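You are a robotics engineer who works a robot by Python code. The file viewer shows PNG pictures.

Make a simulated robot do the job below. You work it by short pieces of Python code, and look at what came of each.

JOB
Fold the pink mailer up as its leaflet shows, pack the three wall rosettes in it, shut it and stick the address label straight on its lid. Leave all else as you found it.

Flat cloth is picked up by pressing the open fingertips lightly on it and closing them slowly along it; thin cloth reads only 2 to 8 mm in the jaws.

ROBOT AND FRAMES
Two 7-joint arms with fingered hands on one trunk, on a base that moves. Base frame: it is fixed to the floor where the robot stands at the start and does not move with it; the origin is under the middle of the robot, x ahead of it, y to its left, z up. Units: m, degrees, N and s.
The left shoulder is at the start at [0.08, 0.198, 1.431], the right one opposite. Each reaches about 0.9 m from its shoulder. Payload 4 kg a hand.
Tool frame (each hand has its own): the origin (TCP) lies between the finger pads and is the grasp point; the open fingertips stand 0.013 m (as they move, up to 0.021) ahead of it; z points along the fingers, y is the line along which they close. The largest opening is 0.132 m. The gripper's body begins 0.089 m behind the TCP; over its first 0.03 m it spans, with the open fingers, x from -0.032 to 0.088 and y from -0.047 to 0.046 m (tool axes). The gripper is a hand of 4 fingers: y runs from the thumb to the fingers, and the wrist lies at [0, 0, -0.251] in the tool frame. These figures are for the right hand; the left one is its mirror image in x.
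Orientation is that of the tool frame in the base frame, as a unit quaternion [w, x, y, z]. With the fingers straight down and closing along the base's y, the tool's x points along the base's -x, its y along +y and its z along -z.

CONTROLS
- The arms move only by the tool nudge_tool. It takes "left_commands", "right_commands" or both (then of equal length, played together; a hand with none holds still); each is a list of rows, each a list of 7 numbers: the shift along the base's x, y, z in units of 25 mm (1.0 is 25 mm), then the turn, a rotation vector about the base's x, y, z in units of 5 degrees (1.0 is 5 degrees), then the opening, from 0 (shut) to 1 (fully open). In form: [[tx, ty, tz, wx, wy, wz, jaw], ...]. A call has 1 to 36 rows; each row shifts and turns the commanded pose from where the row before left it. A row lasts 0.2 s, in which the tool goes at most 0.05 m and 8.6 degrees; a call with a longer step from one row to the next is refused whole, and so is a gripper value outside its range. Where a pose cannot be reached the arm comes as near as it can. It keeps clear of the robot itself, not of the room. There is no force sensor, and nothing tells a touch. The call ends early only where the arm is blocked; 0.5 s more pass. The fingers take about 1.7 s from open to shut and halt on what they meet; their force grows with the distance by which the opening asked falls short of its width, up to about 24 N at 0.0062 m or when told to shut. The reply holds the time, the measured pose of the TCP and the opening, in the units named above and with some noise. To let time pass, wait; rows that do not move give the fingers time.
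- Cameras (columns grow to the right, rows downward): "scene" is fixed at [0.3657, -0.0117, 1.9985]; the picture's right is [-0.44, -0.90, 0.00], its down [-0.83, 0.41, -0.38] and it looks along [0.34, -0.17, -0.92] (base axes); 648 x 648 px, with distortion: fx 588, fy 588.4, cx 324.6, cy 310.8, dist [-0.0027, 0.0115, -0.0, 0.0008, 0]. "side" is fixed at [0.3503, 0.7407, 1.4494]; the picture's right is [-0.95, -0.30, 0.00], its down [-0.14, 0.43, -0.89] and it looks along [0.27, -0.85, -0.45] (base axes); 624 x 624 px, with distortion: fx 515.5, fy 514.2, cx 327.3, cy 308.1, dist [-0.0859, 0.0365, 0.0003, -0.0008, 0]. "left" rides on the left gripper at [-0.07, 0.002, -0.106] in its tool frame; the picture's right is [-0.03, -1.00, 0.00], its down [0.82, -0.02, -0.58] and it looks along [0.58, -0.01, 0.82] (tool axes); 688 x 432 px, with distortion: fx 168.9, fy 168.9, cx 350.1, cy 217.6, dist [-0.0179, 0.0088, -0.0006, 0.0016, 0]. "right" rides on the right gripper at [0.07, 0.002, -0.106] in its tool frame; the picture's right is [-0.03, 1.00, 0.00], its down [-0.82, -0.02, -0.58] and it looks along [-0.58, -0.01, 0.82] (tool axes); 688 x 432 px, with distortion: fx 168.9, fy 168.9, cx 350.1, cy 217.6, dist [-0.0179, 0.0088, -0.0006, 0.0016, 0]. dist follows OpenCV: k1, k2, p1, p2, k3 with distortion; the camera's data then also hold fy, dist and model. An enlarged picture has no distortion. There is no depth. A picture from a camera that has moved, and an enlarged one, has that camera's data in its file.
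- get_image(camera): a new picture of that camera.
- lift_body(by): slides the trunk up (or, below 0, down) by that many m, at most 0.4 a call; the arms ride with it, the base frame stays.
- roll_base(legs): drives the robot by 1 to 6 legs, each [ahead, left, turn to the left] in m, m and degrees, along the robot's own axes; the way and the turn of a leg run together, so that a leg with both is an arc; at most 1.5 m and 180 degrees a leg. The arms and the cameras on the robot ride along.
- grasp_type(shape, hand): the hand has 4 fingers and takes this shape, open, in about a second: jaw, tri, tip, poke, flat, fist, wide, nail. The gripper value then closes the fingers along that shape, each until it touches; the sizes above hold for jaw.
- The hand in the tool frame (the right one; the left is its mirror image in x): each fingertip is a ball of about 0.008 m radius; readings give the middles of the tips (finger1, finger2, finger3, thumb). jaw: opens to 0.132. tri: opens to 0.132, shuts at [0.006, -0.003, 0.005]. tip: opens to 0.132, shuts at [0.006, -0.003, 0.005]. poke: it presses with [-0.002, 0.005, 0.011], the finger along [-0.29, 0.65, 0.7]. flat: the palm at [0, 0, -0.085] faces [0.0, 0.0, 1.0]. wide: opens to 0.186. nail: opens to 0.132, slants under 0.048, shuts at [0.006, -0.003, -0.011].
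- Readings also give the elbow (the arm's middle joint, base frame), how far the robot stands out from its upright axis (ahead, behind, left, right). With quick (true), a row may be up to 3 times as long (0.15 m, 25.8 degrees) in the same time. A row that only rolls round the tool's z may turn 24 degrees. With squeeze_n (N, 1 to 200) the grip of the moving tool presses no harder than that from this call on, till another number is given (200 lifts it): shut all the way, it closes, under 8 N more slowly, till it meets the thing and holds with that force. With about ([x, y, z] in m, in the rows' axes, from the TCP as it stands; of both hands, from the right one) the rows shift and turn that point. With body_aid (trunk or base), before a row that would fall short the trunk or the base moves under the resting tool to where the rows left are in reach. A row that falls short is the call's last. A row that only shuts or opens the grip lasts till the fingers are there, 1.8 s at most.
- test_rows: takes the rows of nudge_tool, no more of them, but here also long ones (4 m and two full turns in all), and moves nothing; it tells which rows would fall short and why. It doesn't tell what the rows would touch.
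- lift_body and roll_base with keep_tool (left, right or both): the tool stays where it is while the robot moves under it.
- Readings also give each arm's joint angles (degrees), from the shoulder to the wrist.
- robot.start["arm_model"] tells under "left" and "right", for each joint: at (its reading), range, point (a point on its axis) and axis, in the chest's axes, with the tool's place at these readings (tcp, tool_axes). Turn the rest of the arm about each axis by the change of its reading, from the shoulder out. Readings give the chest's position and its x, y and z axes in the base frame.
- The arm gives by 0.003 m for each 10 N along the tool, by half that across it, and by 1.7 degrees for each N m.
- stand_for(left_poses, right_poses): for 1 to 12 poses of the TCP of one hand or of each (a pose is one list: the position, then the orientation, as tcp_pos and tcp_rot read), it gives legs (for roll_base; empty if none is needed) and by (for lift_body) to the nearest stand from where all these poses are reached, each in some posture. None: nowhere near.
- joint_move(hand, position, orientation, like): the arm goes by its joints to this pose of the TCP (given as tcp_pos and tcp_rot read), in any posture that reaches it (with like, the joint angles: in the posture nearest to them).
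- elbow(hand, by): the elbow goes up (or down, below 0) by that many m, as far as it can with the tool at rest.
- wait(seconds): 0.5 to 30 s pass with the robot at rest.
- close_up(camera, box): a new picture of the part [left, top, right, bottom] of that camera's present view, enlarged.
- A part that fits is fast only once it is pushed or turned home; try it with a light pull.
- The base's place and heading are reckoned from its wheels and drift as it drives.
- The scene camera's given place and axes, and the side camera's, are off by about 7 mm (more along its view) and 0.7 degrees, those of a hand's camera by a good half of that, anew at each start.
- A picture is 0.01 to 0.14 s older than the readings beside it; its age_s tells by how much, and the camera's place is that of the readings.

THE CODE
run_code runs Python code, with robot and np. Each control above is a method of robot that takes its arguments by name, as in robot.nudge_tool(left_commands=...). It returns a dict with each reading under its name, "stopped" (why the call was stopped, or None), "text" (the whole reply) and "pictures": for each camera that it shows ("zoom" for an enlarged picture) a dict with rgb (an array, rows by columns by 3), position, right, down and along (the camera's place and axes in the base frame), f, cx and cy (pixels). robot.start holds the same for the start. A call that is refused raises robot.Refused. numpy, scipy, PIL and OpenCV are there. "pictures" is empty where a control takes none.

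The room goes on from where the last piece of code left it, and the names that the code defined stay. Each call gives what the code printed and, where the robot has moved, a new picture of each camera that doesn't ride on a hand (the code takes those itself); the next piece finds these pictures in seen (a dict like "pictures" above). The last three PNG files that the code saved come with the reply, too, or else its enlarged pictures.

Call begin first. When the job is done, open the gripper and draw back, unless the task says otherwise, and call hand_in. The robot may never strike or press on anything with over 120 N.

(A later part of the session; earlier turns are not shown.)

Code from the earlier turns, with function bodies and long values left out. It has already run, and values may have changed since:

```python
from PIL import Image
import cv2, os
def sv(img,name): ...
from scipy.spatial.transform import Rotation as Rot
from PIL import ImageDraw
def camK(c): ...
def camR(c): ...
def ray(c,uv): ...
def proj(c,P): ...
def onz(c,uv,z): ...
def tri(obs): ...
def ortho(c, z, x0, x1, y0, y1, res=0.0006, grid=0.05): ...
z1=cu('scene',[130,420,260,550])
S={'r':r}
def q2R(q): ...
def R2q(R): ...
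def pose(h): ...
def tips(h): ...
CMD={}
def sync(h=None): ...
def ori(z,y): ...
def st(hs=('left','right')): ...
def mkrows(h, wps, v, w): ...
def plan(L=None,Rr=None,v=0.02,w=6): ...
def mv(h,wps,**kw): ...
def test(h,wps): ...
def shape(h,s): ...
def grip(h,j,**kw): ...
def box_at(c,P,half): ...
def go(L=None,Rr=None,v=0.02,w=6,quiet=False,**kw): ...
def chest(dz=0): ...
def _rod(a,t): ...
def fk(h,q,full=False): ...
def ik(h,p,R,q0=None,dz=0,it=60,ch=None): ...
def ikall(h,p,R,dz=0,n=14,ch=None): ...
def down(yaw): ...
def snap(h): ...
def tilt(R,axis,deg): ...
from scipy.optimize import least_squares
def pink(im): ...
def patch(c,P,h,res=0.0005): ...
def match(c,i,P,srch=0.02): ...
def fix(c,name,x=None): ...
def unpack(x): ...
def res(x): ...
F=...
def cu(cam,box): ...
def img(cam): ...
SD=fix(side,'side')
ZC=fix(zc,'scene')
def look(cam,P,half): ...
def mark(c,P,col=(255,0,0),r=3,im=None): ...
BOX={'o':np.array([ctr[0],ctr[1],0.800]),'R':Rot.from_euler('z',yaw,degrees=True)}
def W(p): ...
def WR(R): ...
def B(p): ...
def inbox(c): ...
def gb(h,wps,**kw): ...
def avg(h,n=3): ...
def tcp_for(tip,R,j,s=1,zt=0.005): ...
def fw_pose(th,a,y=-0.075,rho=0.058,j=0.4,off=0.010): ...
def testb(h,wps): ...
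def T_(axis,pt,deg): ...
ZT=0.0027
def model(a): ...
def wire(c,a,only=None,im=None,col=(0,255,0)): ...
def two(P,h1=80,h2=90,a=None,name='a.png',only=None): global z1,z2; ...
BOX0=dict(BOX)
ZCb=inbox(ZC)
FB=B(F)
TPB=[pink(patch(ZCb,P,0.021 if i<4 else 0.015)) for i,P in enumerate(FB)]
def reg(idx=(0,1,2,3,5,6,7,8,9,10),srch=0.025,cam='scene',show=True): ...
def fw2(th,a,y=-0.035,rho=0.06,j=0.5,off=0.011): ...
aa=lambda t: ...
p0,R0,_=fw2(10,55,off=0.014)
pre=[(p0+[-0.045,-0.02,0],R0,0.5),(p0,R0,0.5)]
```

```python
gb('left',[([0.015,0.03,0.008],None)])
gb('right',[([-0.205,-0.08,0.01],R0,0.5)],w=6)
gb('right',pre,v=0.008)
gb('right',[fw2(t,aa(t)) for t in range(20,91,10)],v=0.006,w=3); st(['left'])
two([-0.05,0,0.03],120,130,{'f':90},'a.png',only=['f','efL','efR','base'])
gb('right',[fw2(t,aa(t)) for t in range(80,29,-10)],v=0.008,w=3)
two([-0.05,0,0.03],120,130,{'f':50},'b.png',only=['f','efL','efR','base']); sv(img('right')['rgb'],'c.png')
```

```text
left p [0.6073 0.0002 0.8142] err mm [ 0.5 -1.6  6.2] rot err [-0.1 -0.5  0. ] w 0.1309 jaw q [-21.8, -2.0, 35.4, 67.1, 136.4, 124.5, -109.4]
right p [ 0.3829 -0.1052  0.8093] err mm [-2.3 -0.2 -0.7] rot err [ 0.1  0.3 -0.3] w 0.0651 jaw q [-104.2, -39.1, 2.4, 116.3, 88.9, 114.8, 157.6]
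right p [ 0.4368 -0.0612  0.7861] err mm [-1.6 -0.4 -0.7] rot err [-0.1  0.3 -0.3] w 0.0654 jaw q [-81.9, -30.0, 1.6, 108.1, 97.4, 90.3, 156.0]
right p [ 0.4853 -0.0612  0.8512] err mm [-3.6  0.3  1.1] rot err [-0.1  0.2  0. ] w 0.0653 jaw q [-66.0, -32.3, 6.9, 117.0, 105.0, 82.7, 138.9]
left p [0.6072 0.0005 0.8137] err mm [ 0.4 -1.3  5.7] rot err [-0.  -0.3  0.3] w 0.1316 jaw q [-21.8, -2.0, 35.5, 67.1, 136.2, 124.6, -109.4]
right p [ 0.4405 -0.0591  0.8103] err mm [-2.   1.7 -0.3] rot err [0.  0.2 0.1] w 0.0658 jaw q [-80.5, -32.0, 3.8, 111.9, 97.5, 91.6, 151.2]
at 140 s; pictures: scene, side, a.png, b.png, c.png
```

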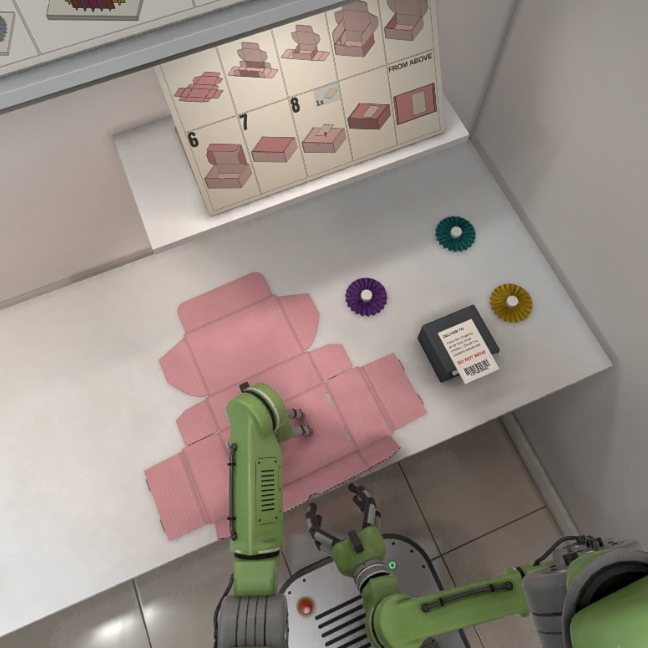

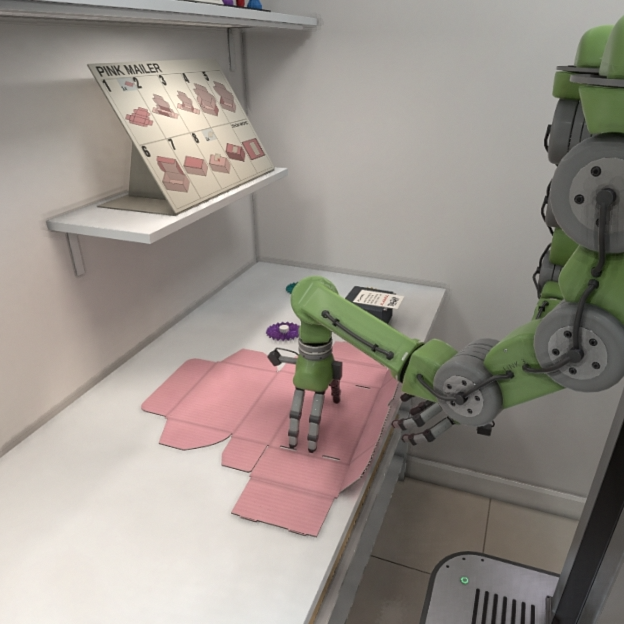

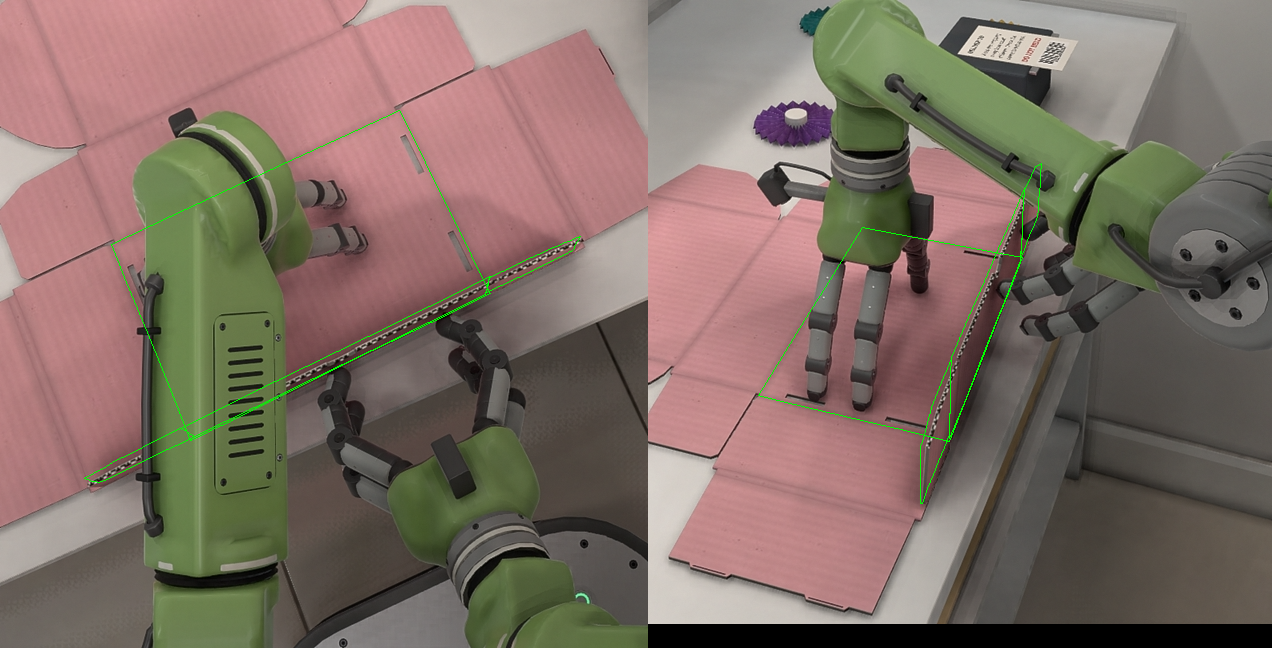

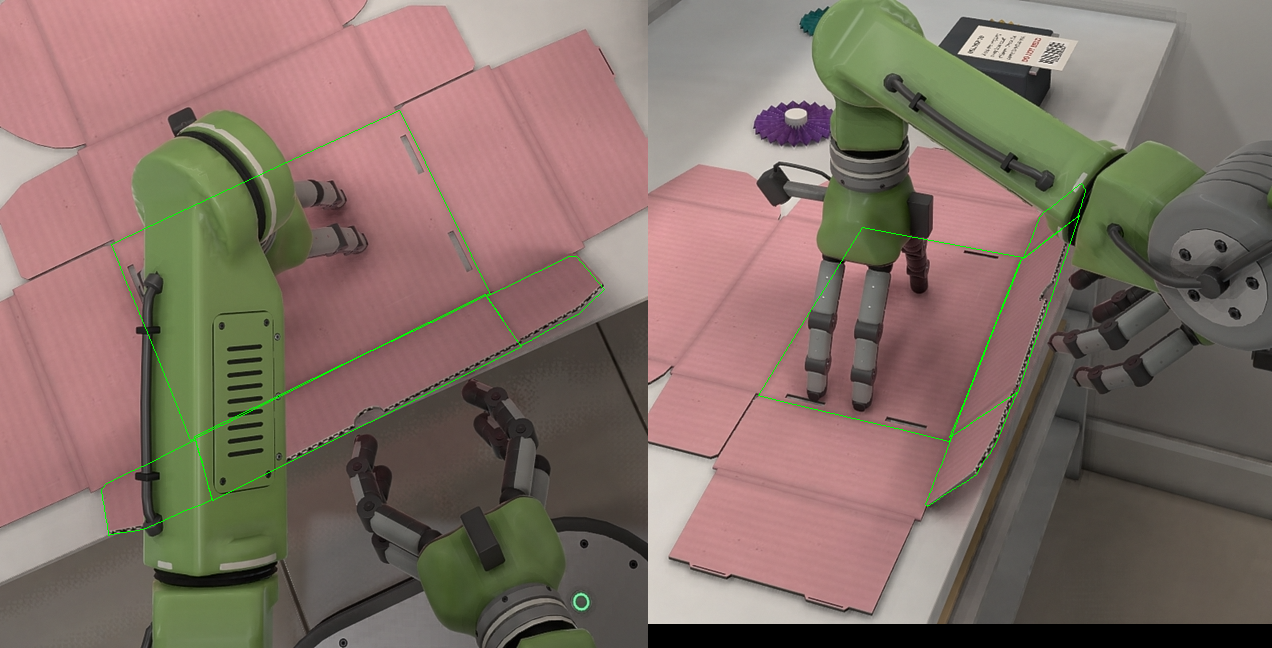

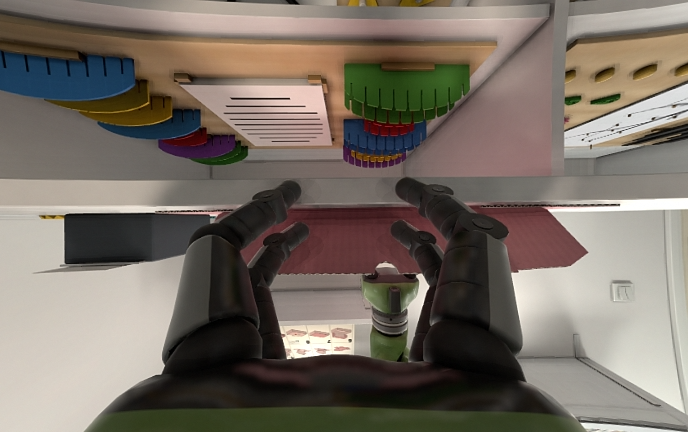

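```python
gb('right',[fw2(t,aa(t)) for t in [45,60,70,80,90,100,110,116,121]],v=0.006,w=3); st(['left'])
two([-0.05,0,0.03],120,130,{'f':120},'a.png',only=['f','efL','efR','base'])
gb('right',[fw2(t,aa(t)) for t in range(110,59,-10)],v=0.008,w=3)
two([-0.05,0,0.03],120,130,{'f':85},'b.png',only=['f','efL','efR','base'])
```

```text
right p [ 0.5157 -0.061   0.8507] err mm [-3.7  0.9  0.5] rot err [ 0.  -0.2  0.2] w 0.0657 jaw q [-50.7, -29.0, 12.1, 116.9, 122.5, 83.7, 117.0]
left p [0.6072 0.0004 0.8137] err mm [ 0.4 -1.4  5.7] rot err [-0.1 -0.5  0.3] w 0.1313 jaw q [-21.8, -1.9, 35.5, 67.0, 136.3, 124.7, -109.4]
right p [ 0.4577 -0.0608  0.8362] err mm [-2.7  0.3 -0.4] rot err [0.  0.2 0.1] w 0.0657 jaw q [-74.6, -33.5, 6.3, 115.5, 100.0, 88.9, 144.9]
at 148 s; pictures: scene, side, a.png, b.png
```

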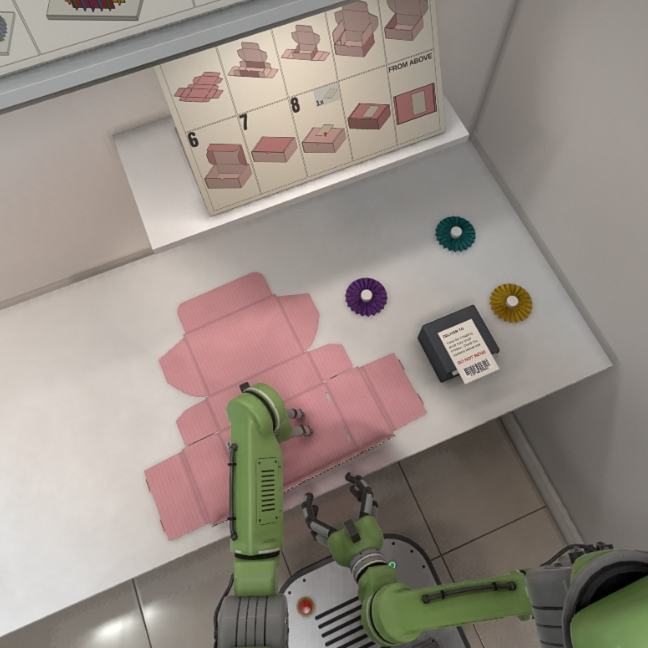

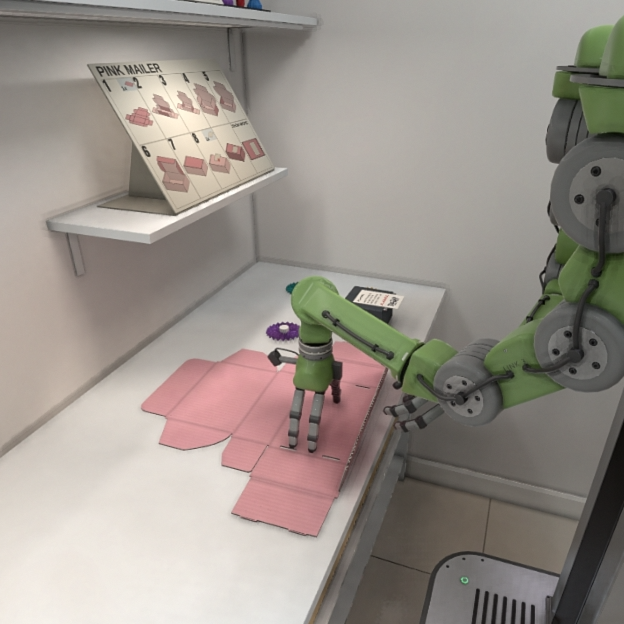

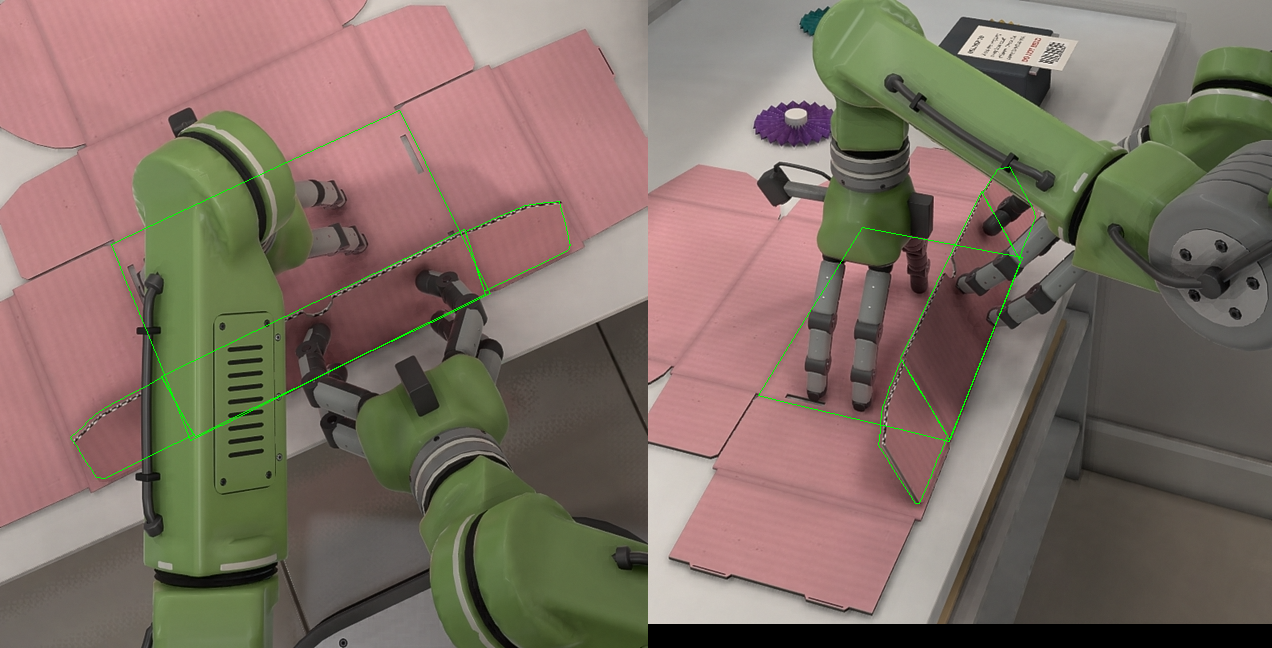

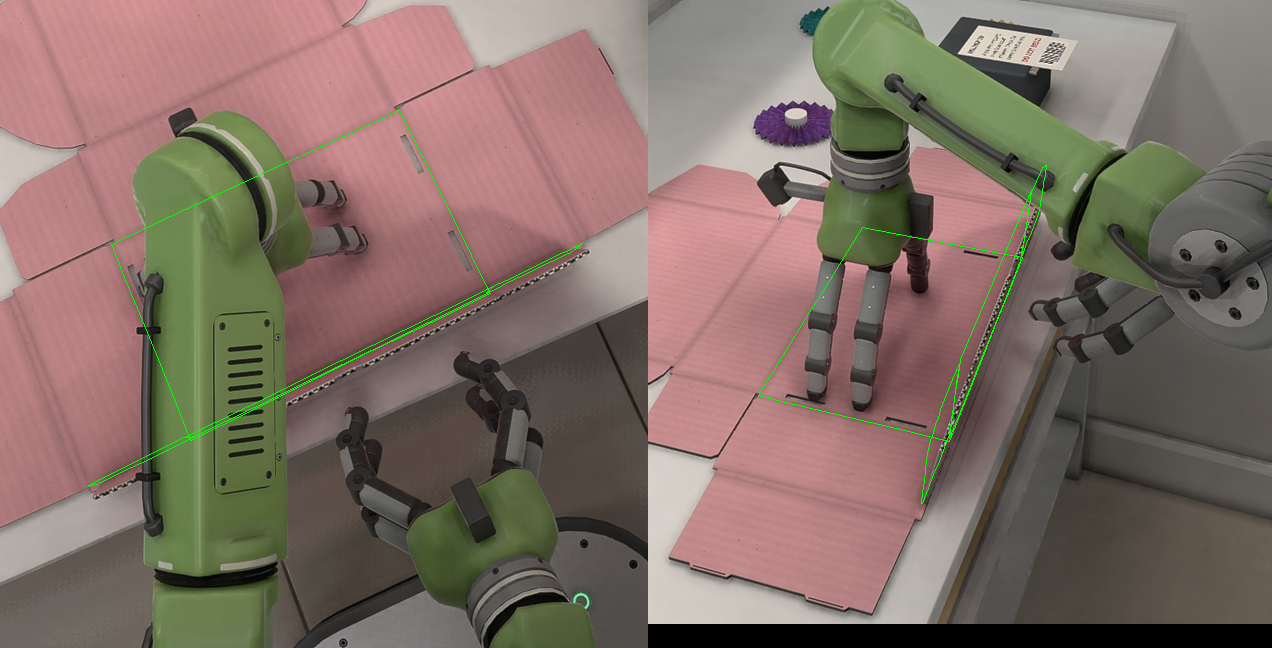

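```python
def ang_from(c,uv,key,panel,edge,a=None,rng=(-20,200)):
    best=None
    for t in np.arange(rng[0],rng[1],0.25):
        p=model({**(a or {}),key:t})[panel]; q=proj(c,W(np.linspace(p[edge[0]],p[edge[1]],200) if edge[0]!=edge[1] else p[edge[0]][None]))
        d=np.linalg.norm(q-uv,axis=1).min()
        if best is None or d<best[1]: best=(t,d)
    return best
print(ang_from(z1,(450,320),'f','f',(1,2),rng=(60,100)))
gb('right',[fw2(t,aa(t)) for t in [75,90,100,110,120,128,134,138]],v=0.006,w=3); st(['left'])
two([-0.05,0,0.03],120,130,{'f':136},'a.png',only=['f','efL','efR','base'])
gb('right',[fw2(t,aa(t)) for t in range(130,69,-10)],v=0.008,w=3)
S['r']=robot.wait(seconds=2)
two([-0.05,0,0.03],120,130,{'f':88},'b.png',only=['f','efL','efR','base'])
```

```text
(np.float64(79.5), np.float64(0.7994037105642294))
right p [ 0.53   -0.06    0.8489] err mm [-3.3  2.1  2.3] rot err [ 0.1 -0.1 -0.1] w 0.0654 jaw q [-38.9, -22.1, 19.9, 111.1, 131.1, 104.9, 91.5]
left p [0.6071 0.0006 0.8137] err mm [ 0.3 -1.2  5.7] rot err [-0.  -0.6  0. ] w 0.1309 jaw q [-21.8, -2.0, 35.5, 67.0, 136.2, 124.7, -109.5]
right p [ 0.467  -0.0613  0.8432] err mm [-2.1 -0.1  0.5] rot err [-0.   0.3  0.2] w 0.0654 jaw q [-71.6, -33.7, 7.3, 115.9, 101.7, 86.8, 142.7]
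at 159 s; pictures: scene, side, a.png, b.png
```

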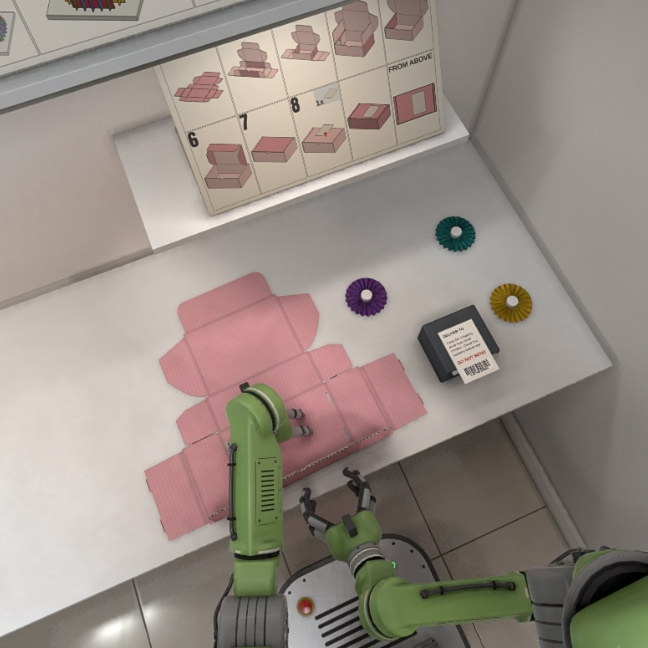

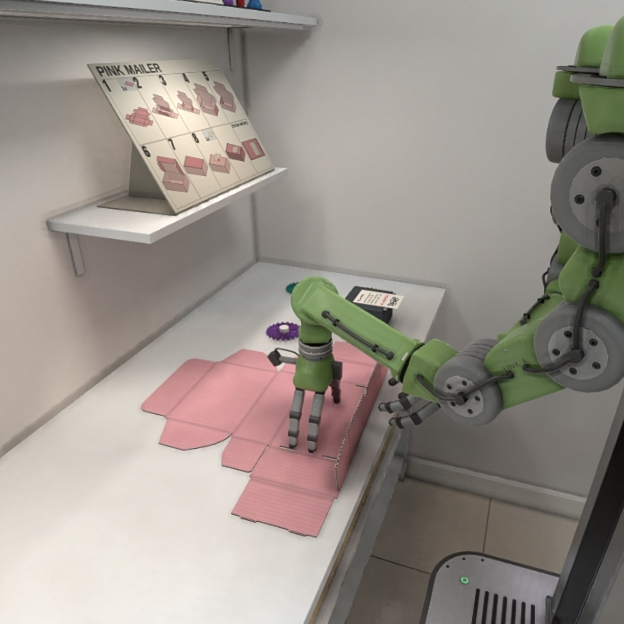

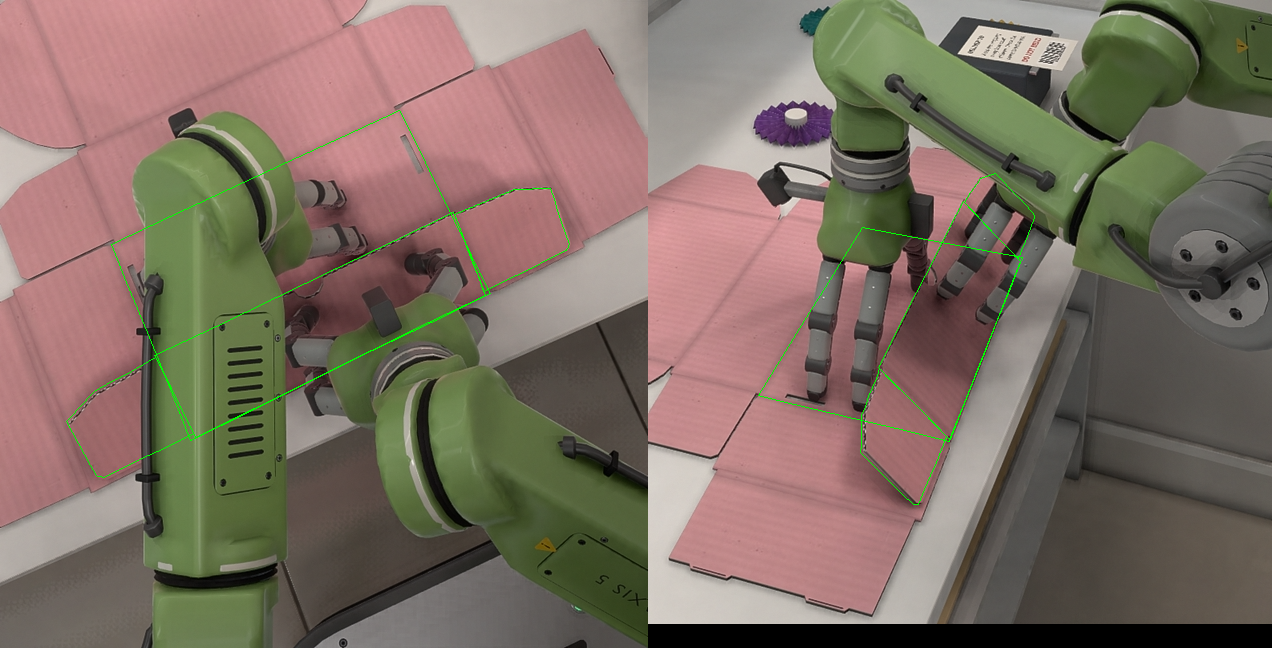

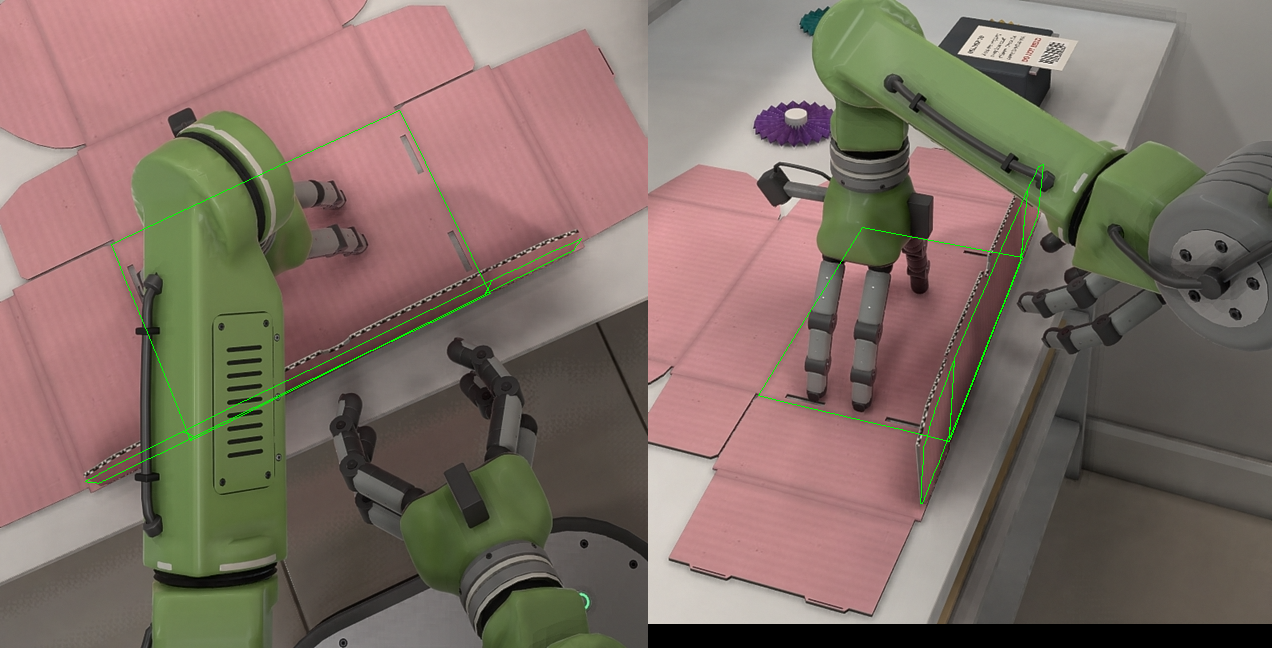

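```python
print(ang_from(z1,(450,290),'f','f',(1,2),rng=(60,120)))
def fw_in(th,a,y=-0.065,rho=0.06,j=0.4,off=0.009):
    t=np.radians(th); d=np.array([-np.cos(t),0,np.sin(t)]); n=np.array([-np.sin(t),0,-np.cos(t)])
    R=tilt(down(90),'y',-a); return (tcp_for(np.array([-0.0765,y,0.002])+rho*d-off*n,R,j,s=-1),R,j)
p1,R1,_=fw_in(106,25)
path=[([-0.16,-0.06,0.10],None,0.4),(p1+[-0.04,0,0.08],R1,0.4),(p1+[-0.005,0,0.05],R1,0.4),(p1,R1,0.4)]
print(testb('right',path+[fw_in(50,25)]))
gb('right',path,v=0.012,w=6)
gb('right',[fw_in(t,25) for t in [95,85,75,65,58,54]],v=0.006,w=3)
two([-0.05,0,0.03],120,130,{'f':54},'a.png',only=['f','efL','efR','base'])
gb('right',[fw_in(t,25) for t in [65,75,85,95,106]],v=0.006,w=3)
two([-0.05,0,0.03],120,130,{'f':90},'b.png',only=['f','efL','efR','base'])
```

```text
(np.float64(93.0), np.float64(0.2929685108095065))
every row is in reach
right p [ 0.5049 -0.0899  0.8473] err mm [-1.8  1.8 -0.3] rot err [-0.1  0.  -0.1] w 0.0524 jaw q [-35.7, -34.6, 32.1, 109.1, 134.1, 103.2, -0.1]
right p [ 0.453  -0.0892  0.8453] err mm [-0.6  1.8 -0.9] rot err [-0.2  0.   0. ] w 0.054 jaw q [-44.4, -41.8, 30.5, 115.6, 131.1, 103.2, 8.5]
right p [ 0.5052 -0.0911  0.8488] err mm [-1.5  0.6  1.2] rot err [-0.2  0.   0. ] w 0.0529 jaw q [-35.7, -34.6, 32.1, 109.2, 134.0, 103.4, -0.3]
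at 171 s; pictures: scene, side, a.png, b.png
```

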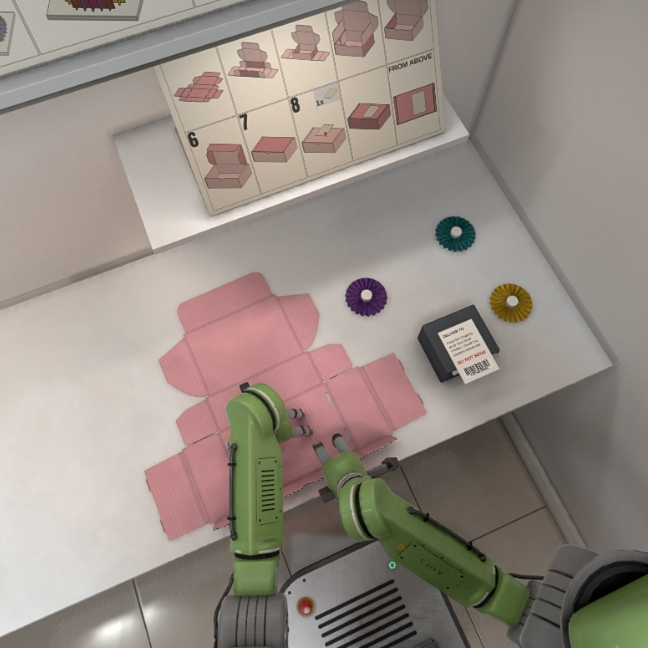

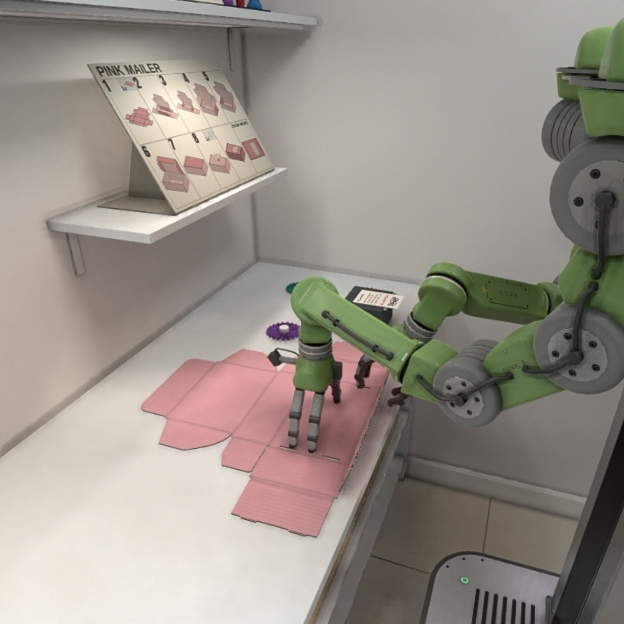

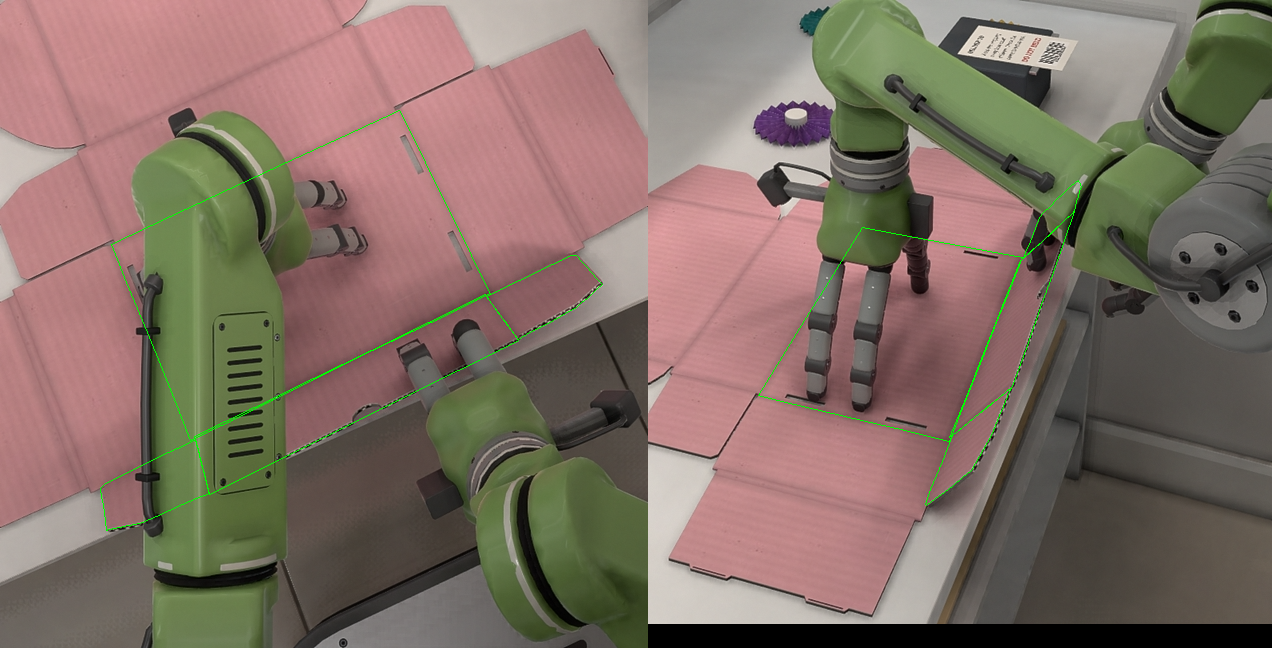

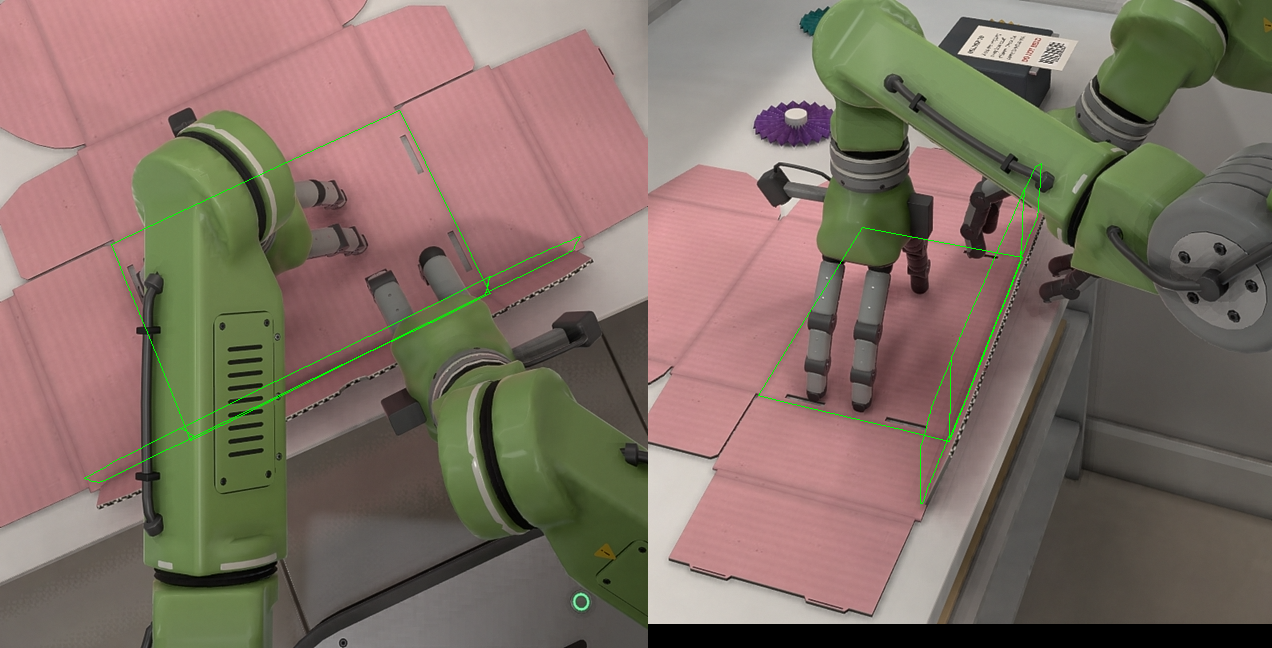

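```python
print(ang_from(z1,(330,388),'f','f',(1,2),rng=(50,120)))
p1,R1,_=fw_in(95,25)
gb('right',[(p1,R1,0.4),(p1+[-0.02,0,0.06],R1,0.4),([-0.08,-0.2,0.12],down(90),0.3)],v=0.012)
def tipzoom(h,i,half=36):
    c=img(h); u,v=proj(c,tips(h)[i])[0]; return cu(h,[u-half*1.593,v-half,u+half*1.593,v+half])
a=tipzoom('right',0); ta=tips('right'); 
shape('right','nail'); grip('right',0.3); b=tipzoom('right',0); tb=tips('right')
def planeview(c,h,xt,y0,y1,z0,z1,res=0.00008):
    p,R=pose(h); ys=np.arange(y0,y1,res); zs_=np.arange(z0,z1,res); Y,Z=np.meshgrid(ys,zs_)
    P=p+R.apply(np.stack([np.full(Y.size,xt),Y.ravel(),Z.ravel()],1)); q=(camR(c)@(P-c['position']).T).T
    u=c['f']*q[:,0]/q[:,2]+c['cx']; v=c.get('fy',c['f'])*q[:,1]/q[:,2]+c['cy']
    return cv2.remap(np.ascontiguousarray(c['rgb']),u.reshape(Y.shape).astype(np.float32),v.reshape(Y.shape).astype(np.float32),cv2.INTER_CUBIC)
sv(np.vstack([np.clip(mark(a,ta)*1.6,0,255),np.clip(mark(b,tb)*1.6,0,255)]),'a.png')
```

```text
(np.float64(75.5), np.float64(0.5382518734062822))
right p [ 0.506  -0.2254  0.919 ] err mm [-2.5  1.4 -1. ] rot err [ 0.1 -0.1  0.2] w 0.0402 jaw q [-1.1, -39.6, 71.7, 82.1, 117.2, 151.3, -64.2]
right p [ 0.5058 -0.2253  0.9189] err mm [-2.7  1.5 -1.1] rot err [ 0.1 -0.2  0.2] w 0.0389 nail q [-1.2, -39.7, 71.6, 82.2, 117.2, 151.2, -64.1]
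at 179 s; pictures: scene, side, a.png
```

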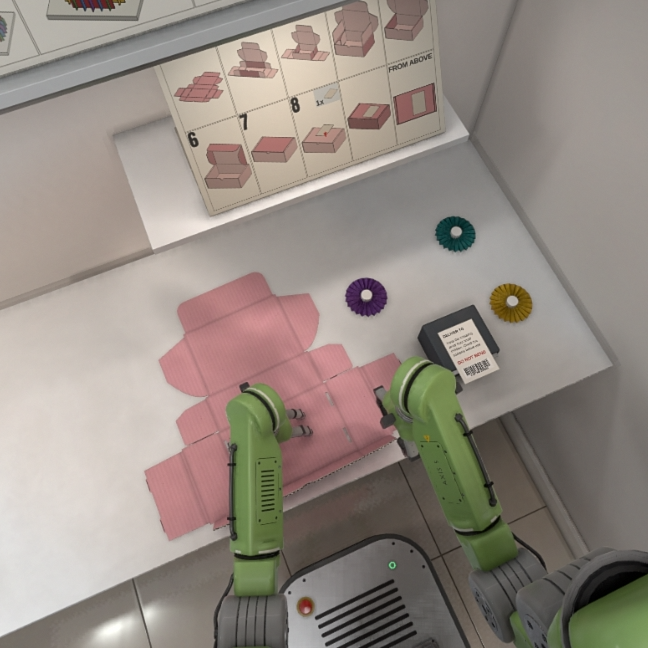

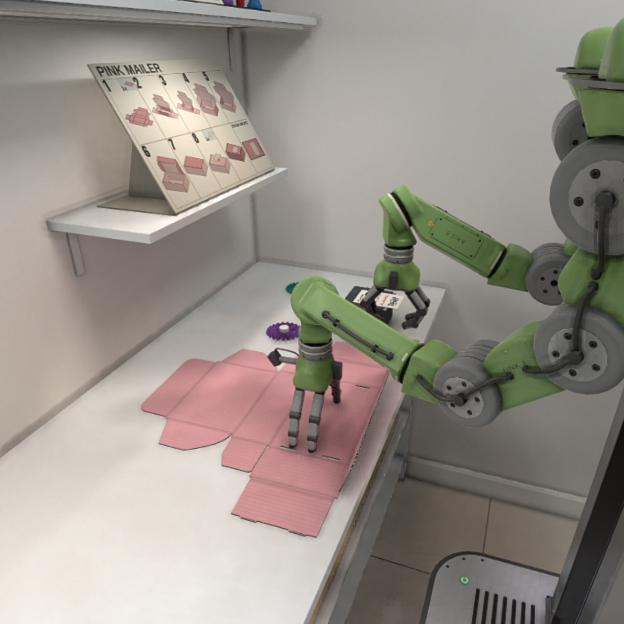

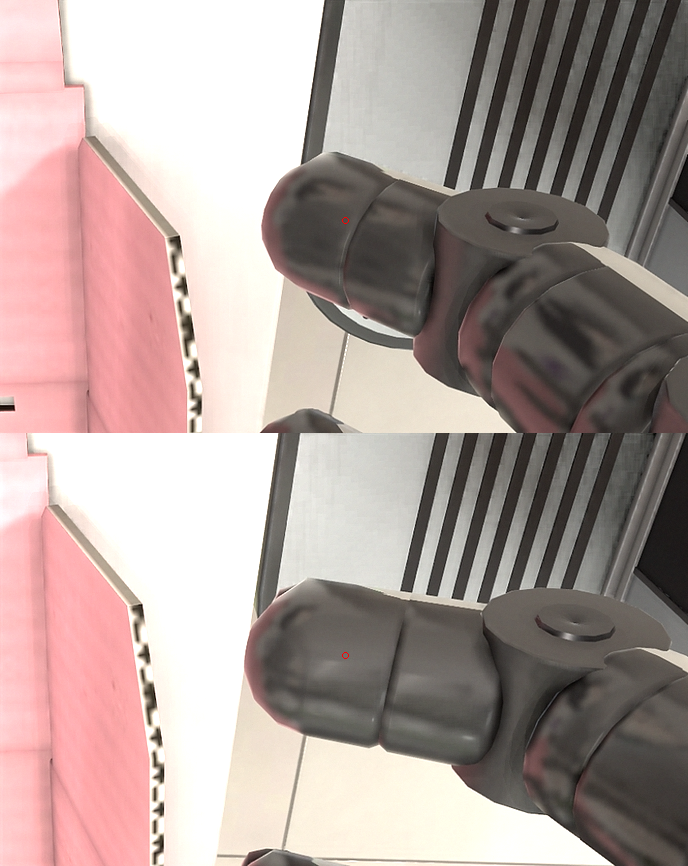

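```python
gb('left',[([0.015,0.03,0.11],None)],v=0.015)
gb('left',[([-0.02,0.25,0.14],down(90),0.3)],v=0.025)
P=np.array([0.62,0.36,1.08]); los=P-SD['position']; los/=np.linalg.norm(los)
zt=np.array([0.8,0.45,-0.4]); zt-=los*(zt@los); Rv=ori(zt,np.cross(zt,los)); print(zt,Rv.apply([1,0,0]))
print(test('left',[(P,Rv)]))
mv('left',[(P,Rv)],v=0.025)
def prof(h):
    z=look('side',pose(h)[0],50); sx=-0.018
    im=Image.fromarray(np.clip(planeview(z,h,sx,-0.055,0.055,-0.04,0.025,res=0.0001)*1.7,0,255).astype(np.uint8)); d=ImageDraw.Draw(im)
    for t in S['r'][h+'_fingertips']:
        if t[0]*sx>0: u=(t[1]+0.055)/0.0001; v=(t[2]+0.04)/0.0001; d.ellipse([u-80,v-80,u+80,v+80],outline=(255,0,0))
    for k in range(-5,6):
        for m in range(-4,3): u=k*100+550; v=m*100+400; d.line([u-4,v,u+4,v],fill=(0,0,255)); d.line([u,v-4,u,v+4],fill=(0,0,255))
    return np.array(im)
a=prof('left'); shape('left','nail'); grip('left',0.3); b=prof('left'); sv(np.vstack([a,b]),'a.png')
```

```text
left p [0.6056 0.0014 0.9086] err mm [-1.2 -0.4 -1.4] rot err [-0.1 -0.1  0. ] w 0.1321 jaw q [-21.7, -7.7, 55.1, 65.4, 120.3, 147.5, -125.8]
left p [0.5756 0.22   0.9393] err mm [ 0.7 -2.3 -0.7] rot err [-0.2  0.2  0.2] w 0.0378 jaw q [9.9, -26.7, 67.7, 72.6, 118.0, 150.4, -69.6]
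[ 0.6509  0.6582 -0.1948] [ 0.4544 -0.6344 -0.6253]
every row is in reach
left fingertips at the last pose, as now bent (base frame): [[0.601, 0.381, 1.072], [0.618, 0.358, 1.051], [0.644, 0.343, 1.085], [0.629, 0.365, 1.109]]
left p [0.6203 0.3582 1.0804] err mm [ 0.3 -1.8  0.4] rot err [ 0.   0.2 -0.1] w 0.0396 jaw q [3.9, -34.4, 31.1, 117.2, 106.6, 66.1, -7.5]
left p [0.6204 0.3582 1.0802] err mm [ 0.4 -1.8  0.2] rot err [-0.1  0.2 -0. ] w 0.0357 nail q [3.9, -34.4, 31.1, 117.2, 106.6, 66.1, -7.5]
at 191 s; pictures: scene, side, a.png
```

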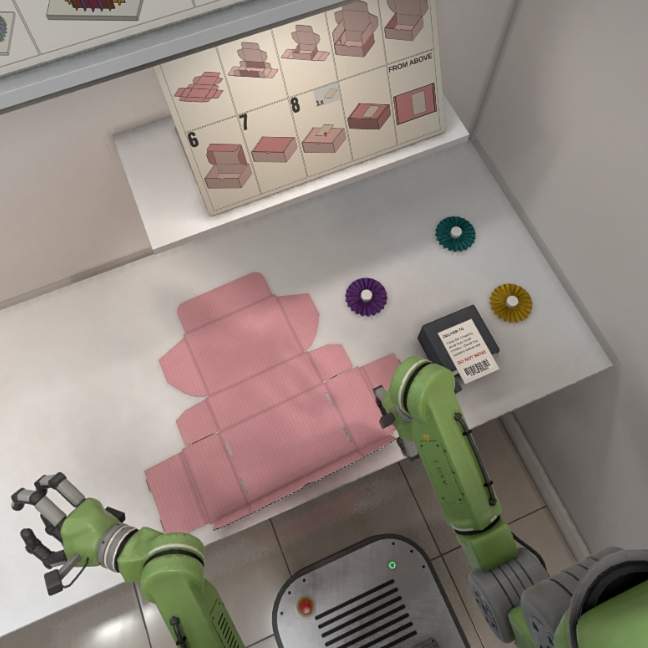

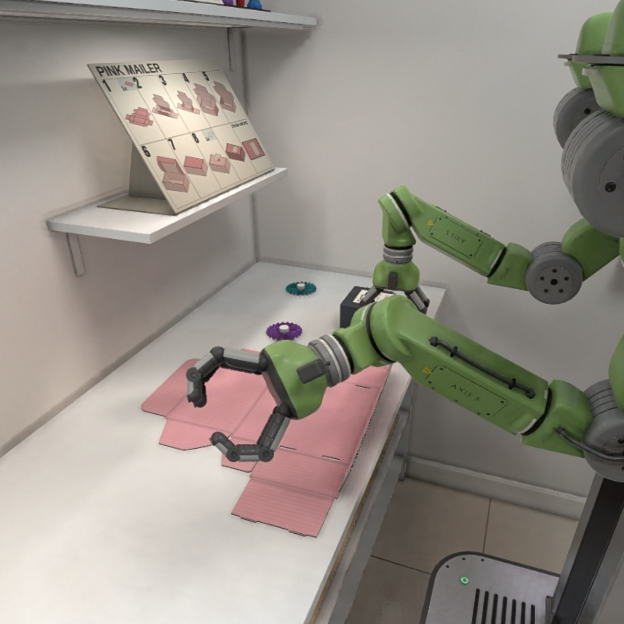

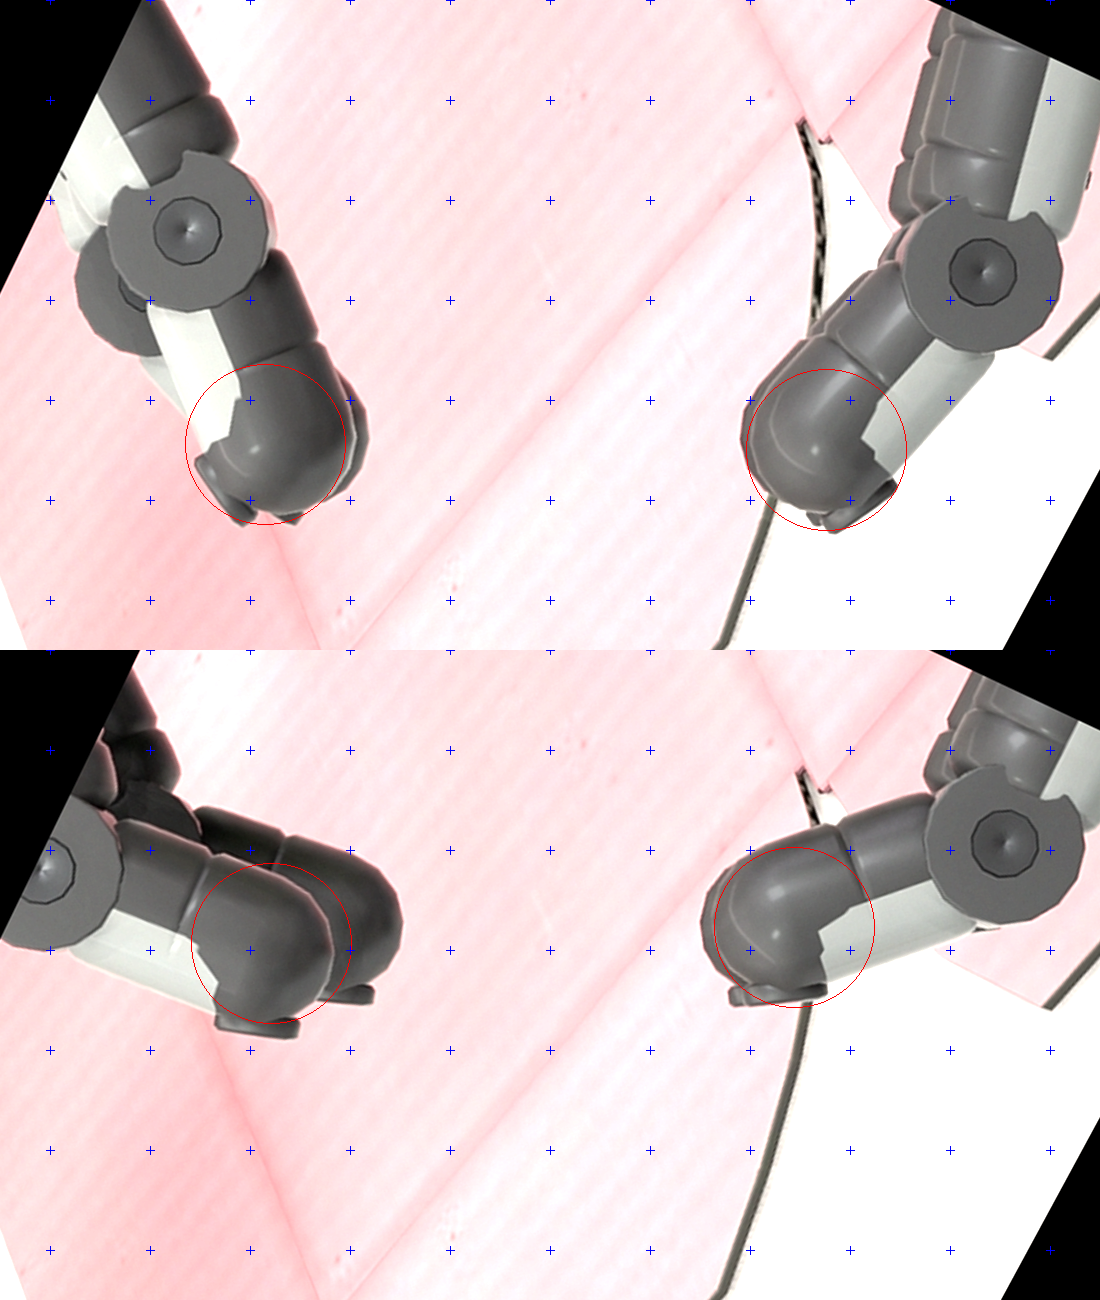

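```python
shape('left','jaw'); shape('right','jaw')
reg(idx=(0,1,2,3,5,6,9,10))
def TB(p): return BOX0['o']+BOX0['R'].apply(p)   # table frame
def drag(h,target,tyaw,v=0.008,w=3,via=None):
    # carry the box frame to table-frame position target and yaw, the hand keeping its place on it
    pb=B(CMD[h][0]); Rb=BOX['R'].inv()*CMD[h][1]
    o0=BOX['o'].copy(); y0=np.degrees((BOX0['R'].inv()*BOX['R']).as_rotvec()[2]); o1=TB([target[0],target[1],0]); wps=[]
    n=max(1,int(abs(tyaw-y0)/10))
    for k in range(1,n+1):
        f=k/n; R=BOX0['R']*Rot.from_euler('z',y0+(tyaw-y0)*f,degrees=True); o=o0+(o1-o0)*f
        wps.append((o+R.apply(pb),R*Rb,None))
    t=test(h,wps).split('\n')[0]
    if 'every row' not in t: print(t); raise RuntimeError('reach')
    mv(h,wps,v=v,w=w); BOX['o']=o; BOX['R']=R
gb('right',[([0.0,-0.05,0.12],down(0),1.0)],v=0.025)
gb('right',[([0.0,0.0,0.06],None),([0.0,0.0,0.022],None)],v=0.012)
gb('right',[([0.0,0.0,0.012],None)],v=0.005)
drag('right',(-0.02,0.03),10)
reg(idx=(0,1,2,3,5,6,9,10,15,16))
two([0.05,0,0.0],200,200,{'f':75},'a.png')
```

```text
box [ 0.5922 -0.0281  0.8   ] -0.47 n 7 res mm [0. 0. 0. 0. 0. 0. 0.]
right p [ 0.5911 -0.0781  0.9193] err mm [-0.7 -0.  -0.7] rot err [-0.3  0.1  0.1] w 0.1306 jaw q [-22.6, -5.8, 47.1, 73.3, 115.4, 153.0, 45.3]
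right p [ 0.5925 -0.0266  0.8203] err mm [ 0.3  1.5 -1.7] rot err [-0.3  0.1  0.2] w 0.1306 jaw q [-28.8, 5.3, 23.6, 73.3, 133.9, 128.2, 70.1]
right p [ 0.5928 -0.0273  0.8145] err mm [0.6 0.8 2.5] rot err [-0.1 -0.2  0.1] w 0.1307 jaw q [-28.7, 5.7, 22.6, 73.0, 135.3, 126.2, 71.1]
right p [0.5702 0.0058 0.8158] err mm [2.  0.6 3.8] rot err [ 0.  -0.1 -0.2] w 0.1315 jaw q [-33.8, 4.6, 23.2, 73.8, 134.9, 127.0, 69.3]
box [ 0.5786 -0.0084  0.8   ] 1.29 n 8 res mm [0.  0.  0.  0.1 0.1 0.1 0.4 0.1]
at 202 s; pictures: scene, side, a.png
```

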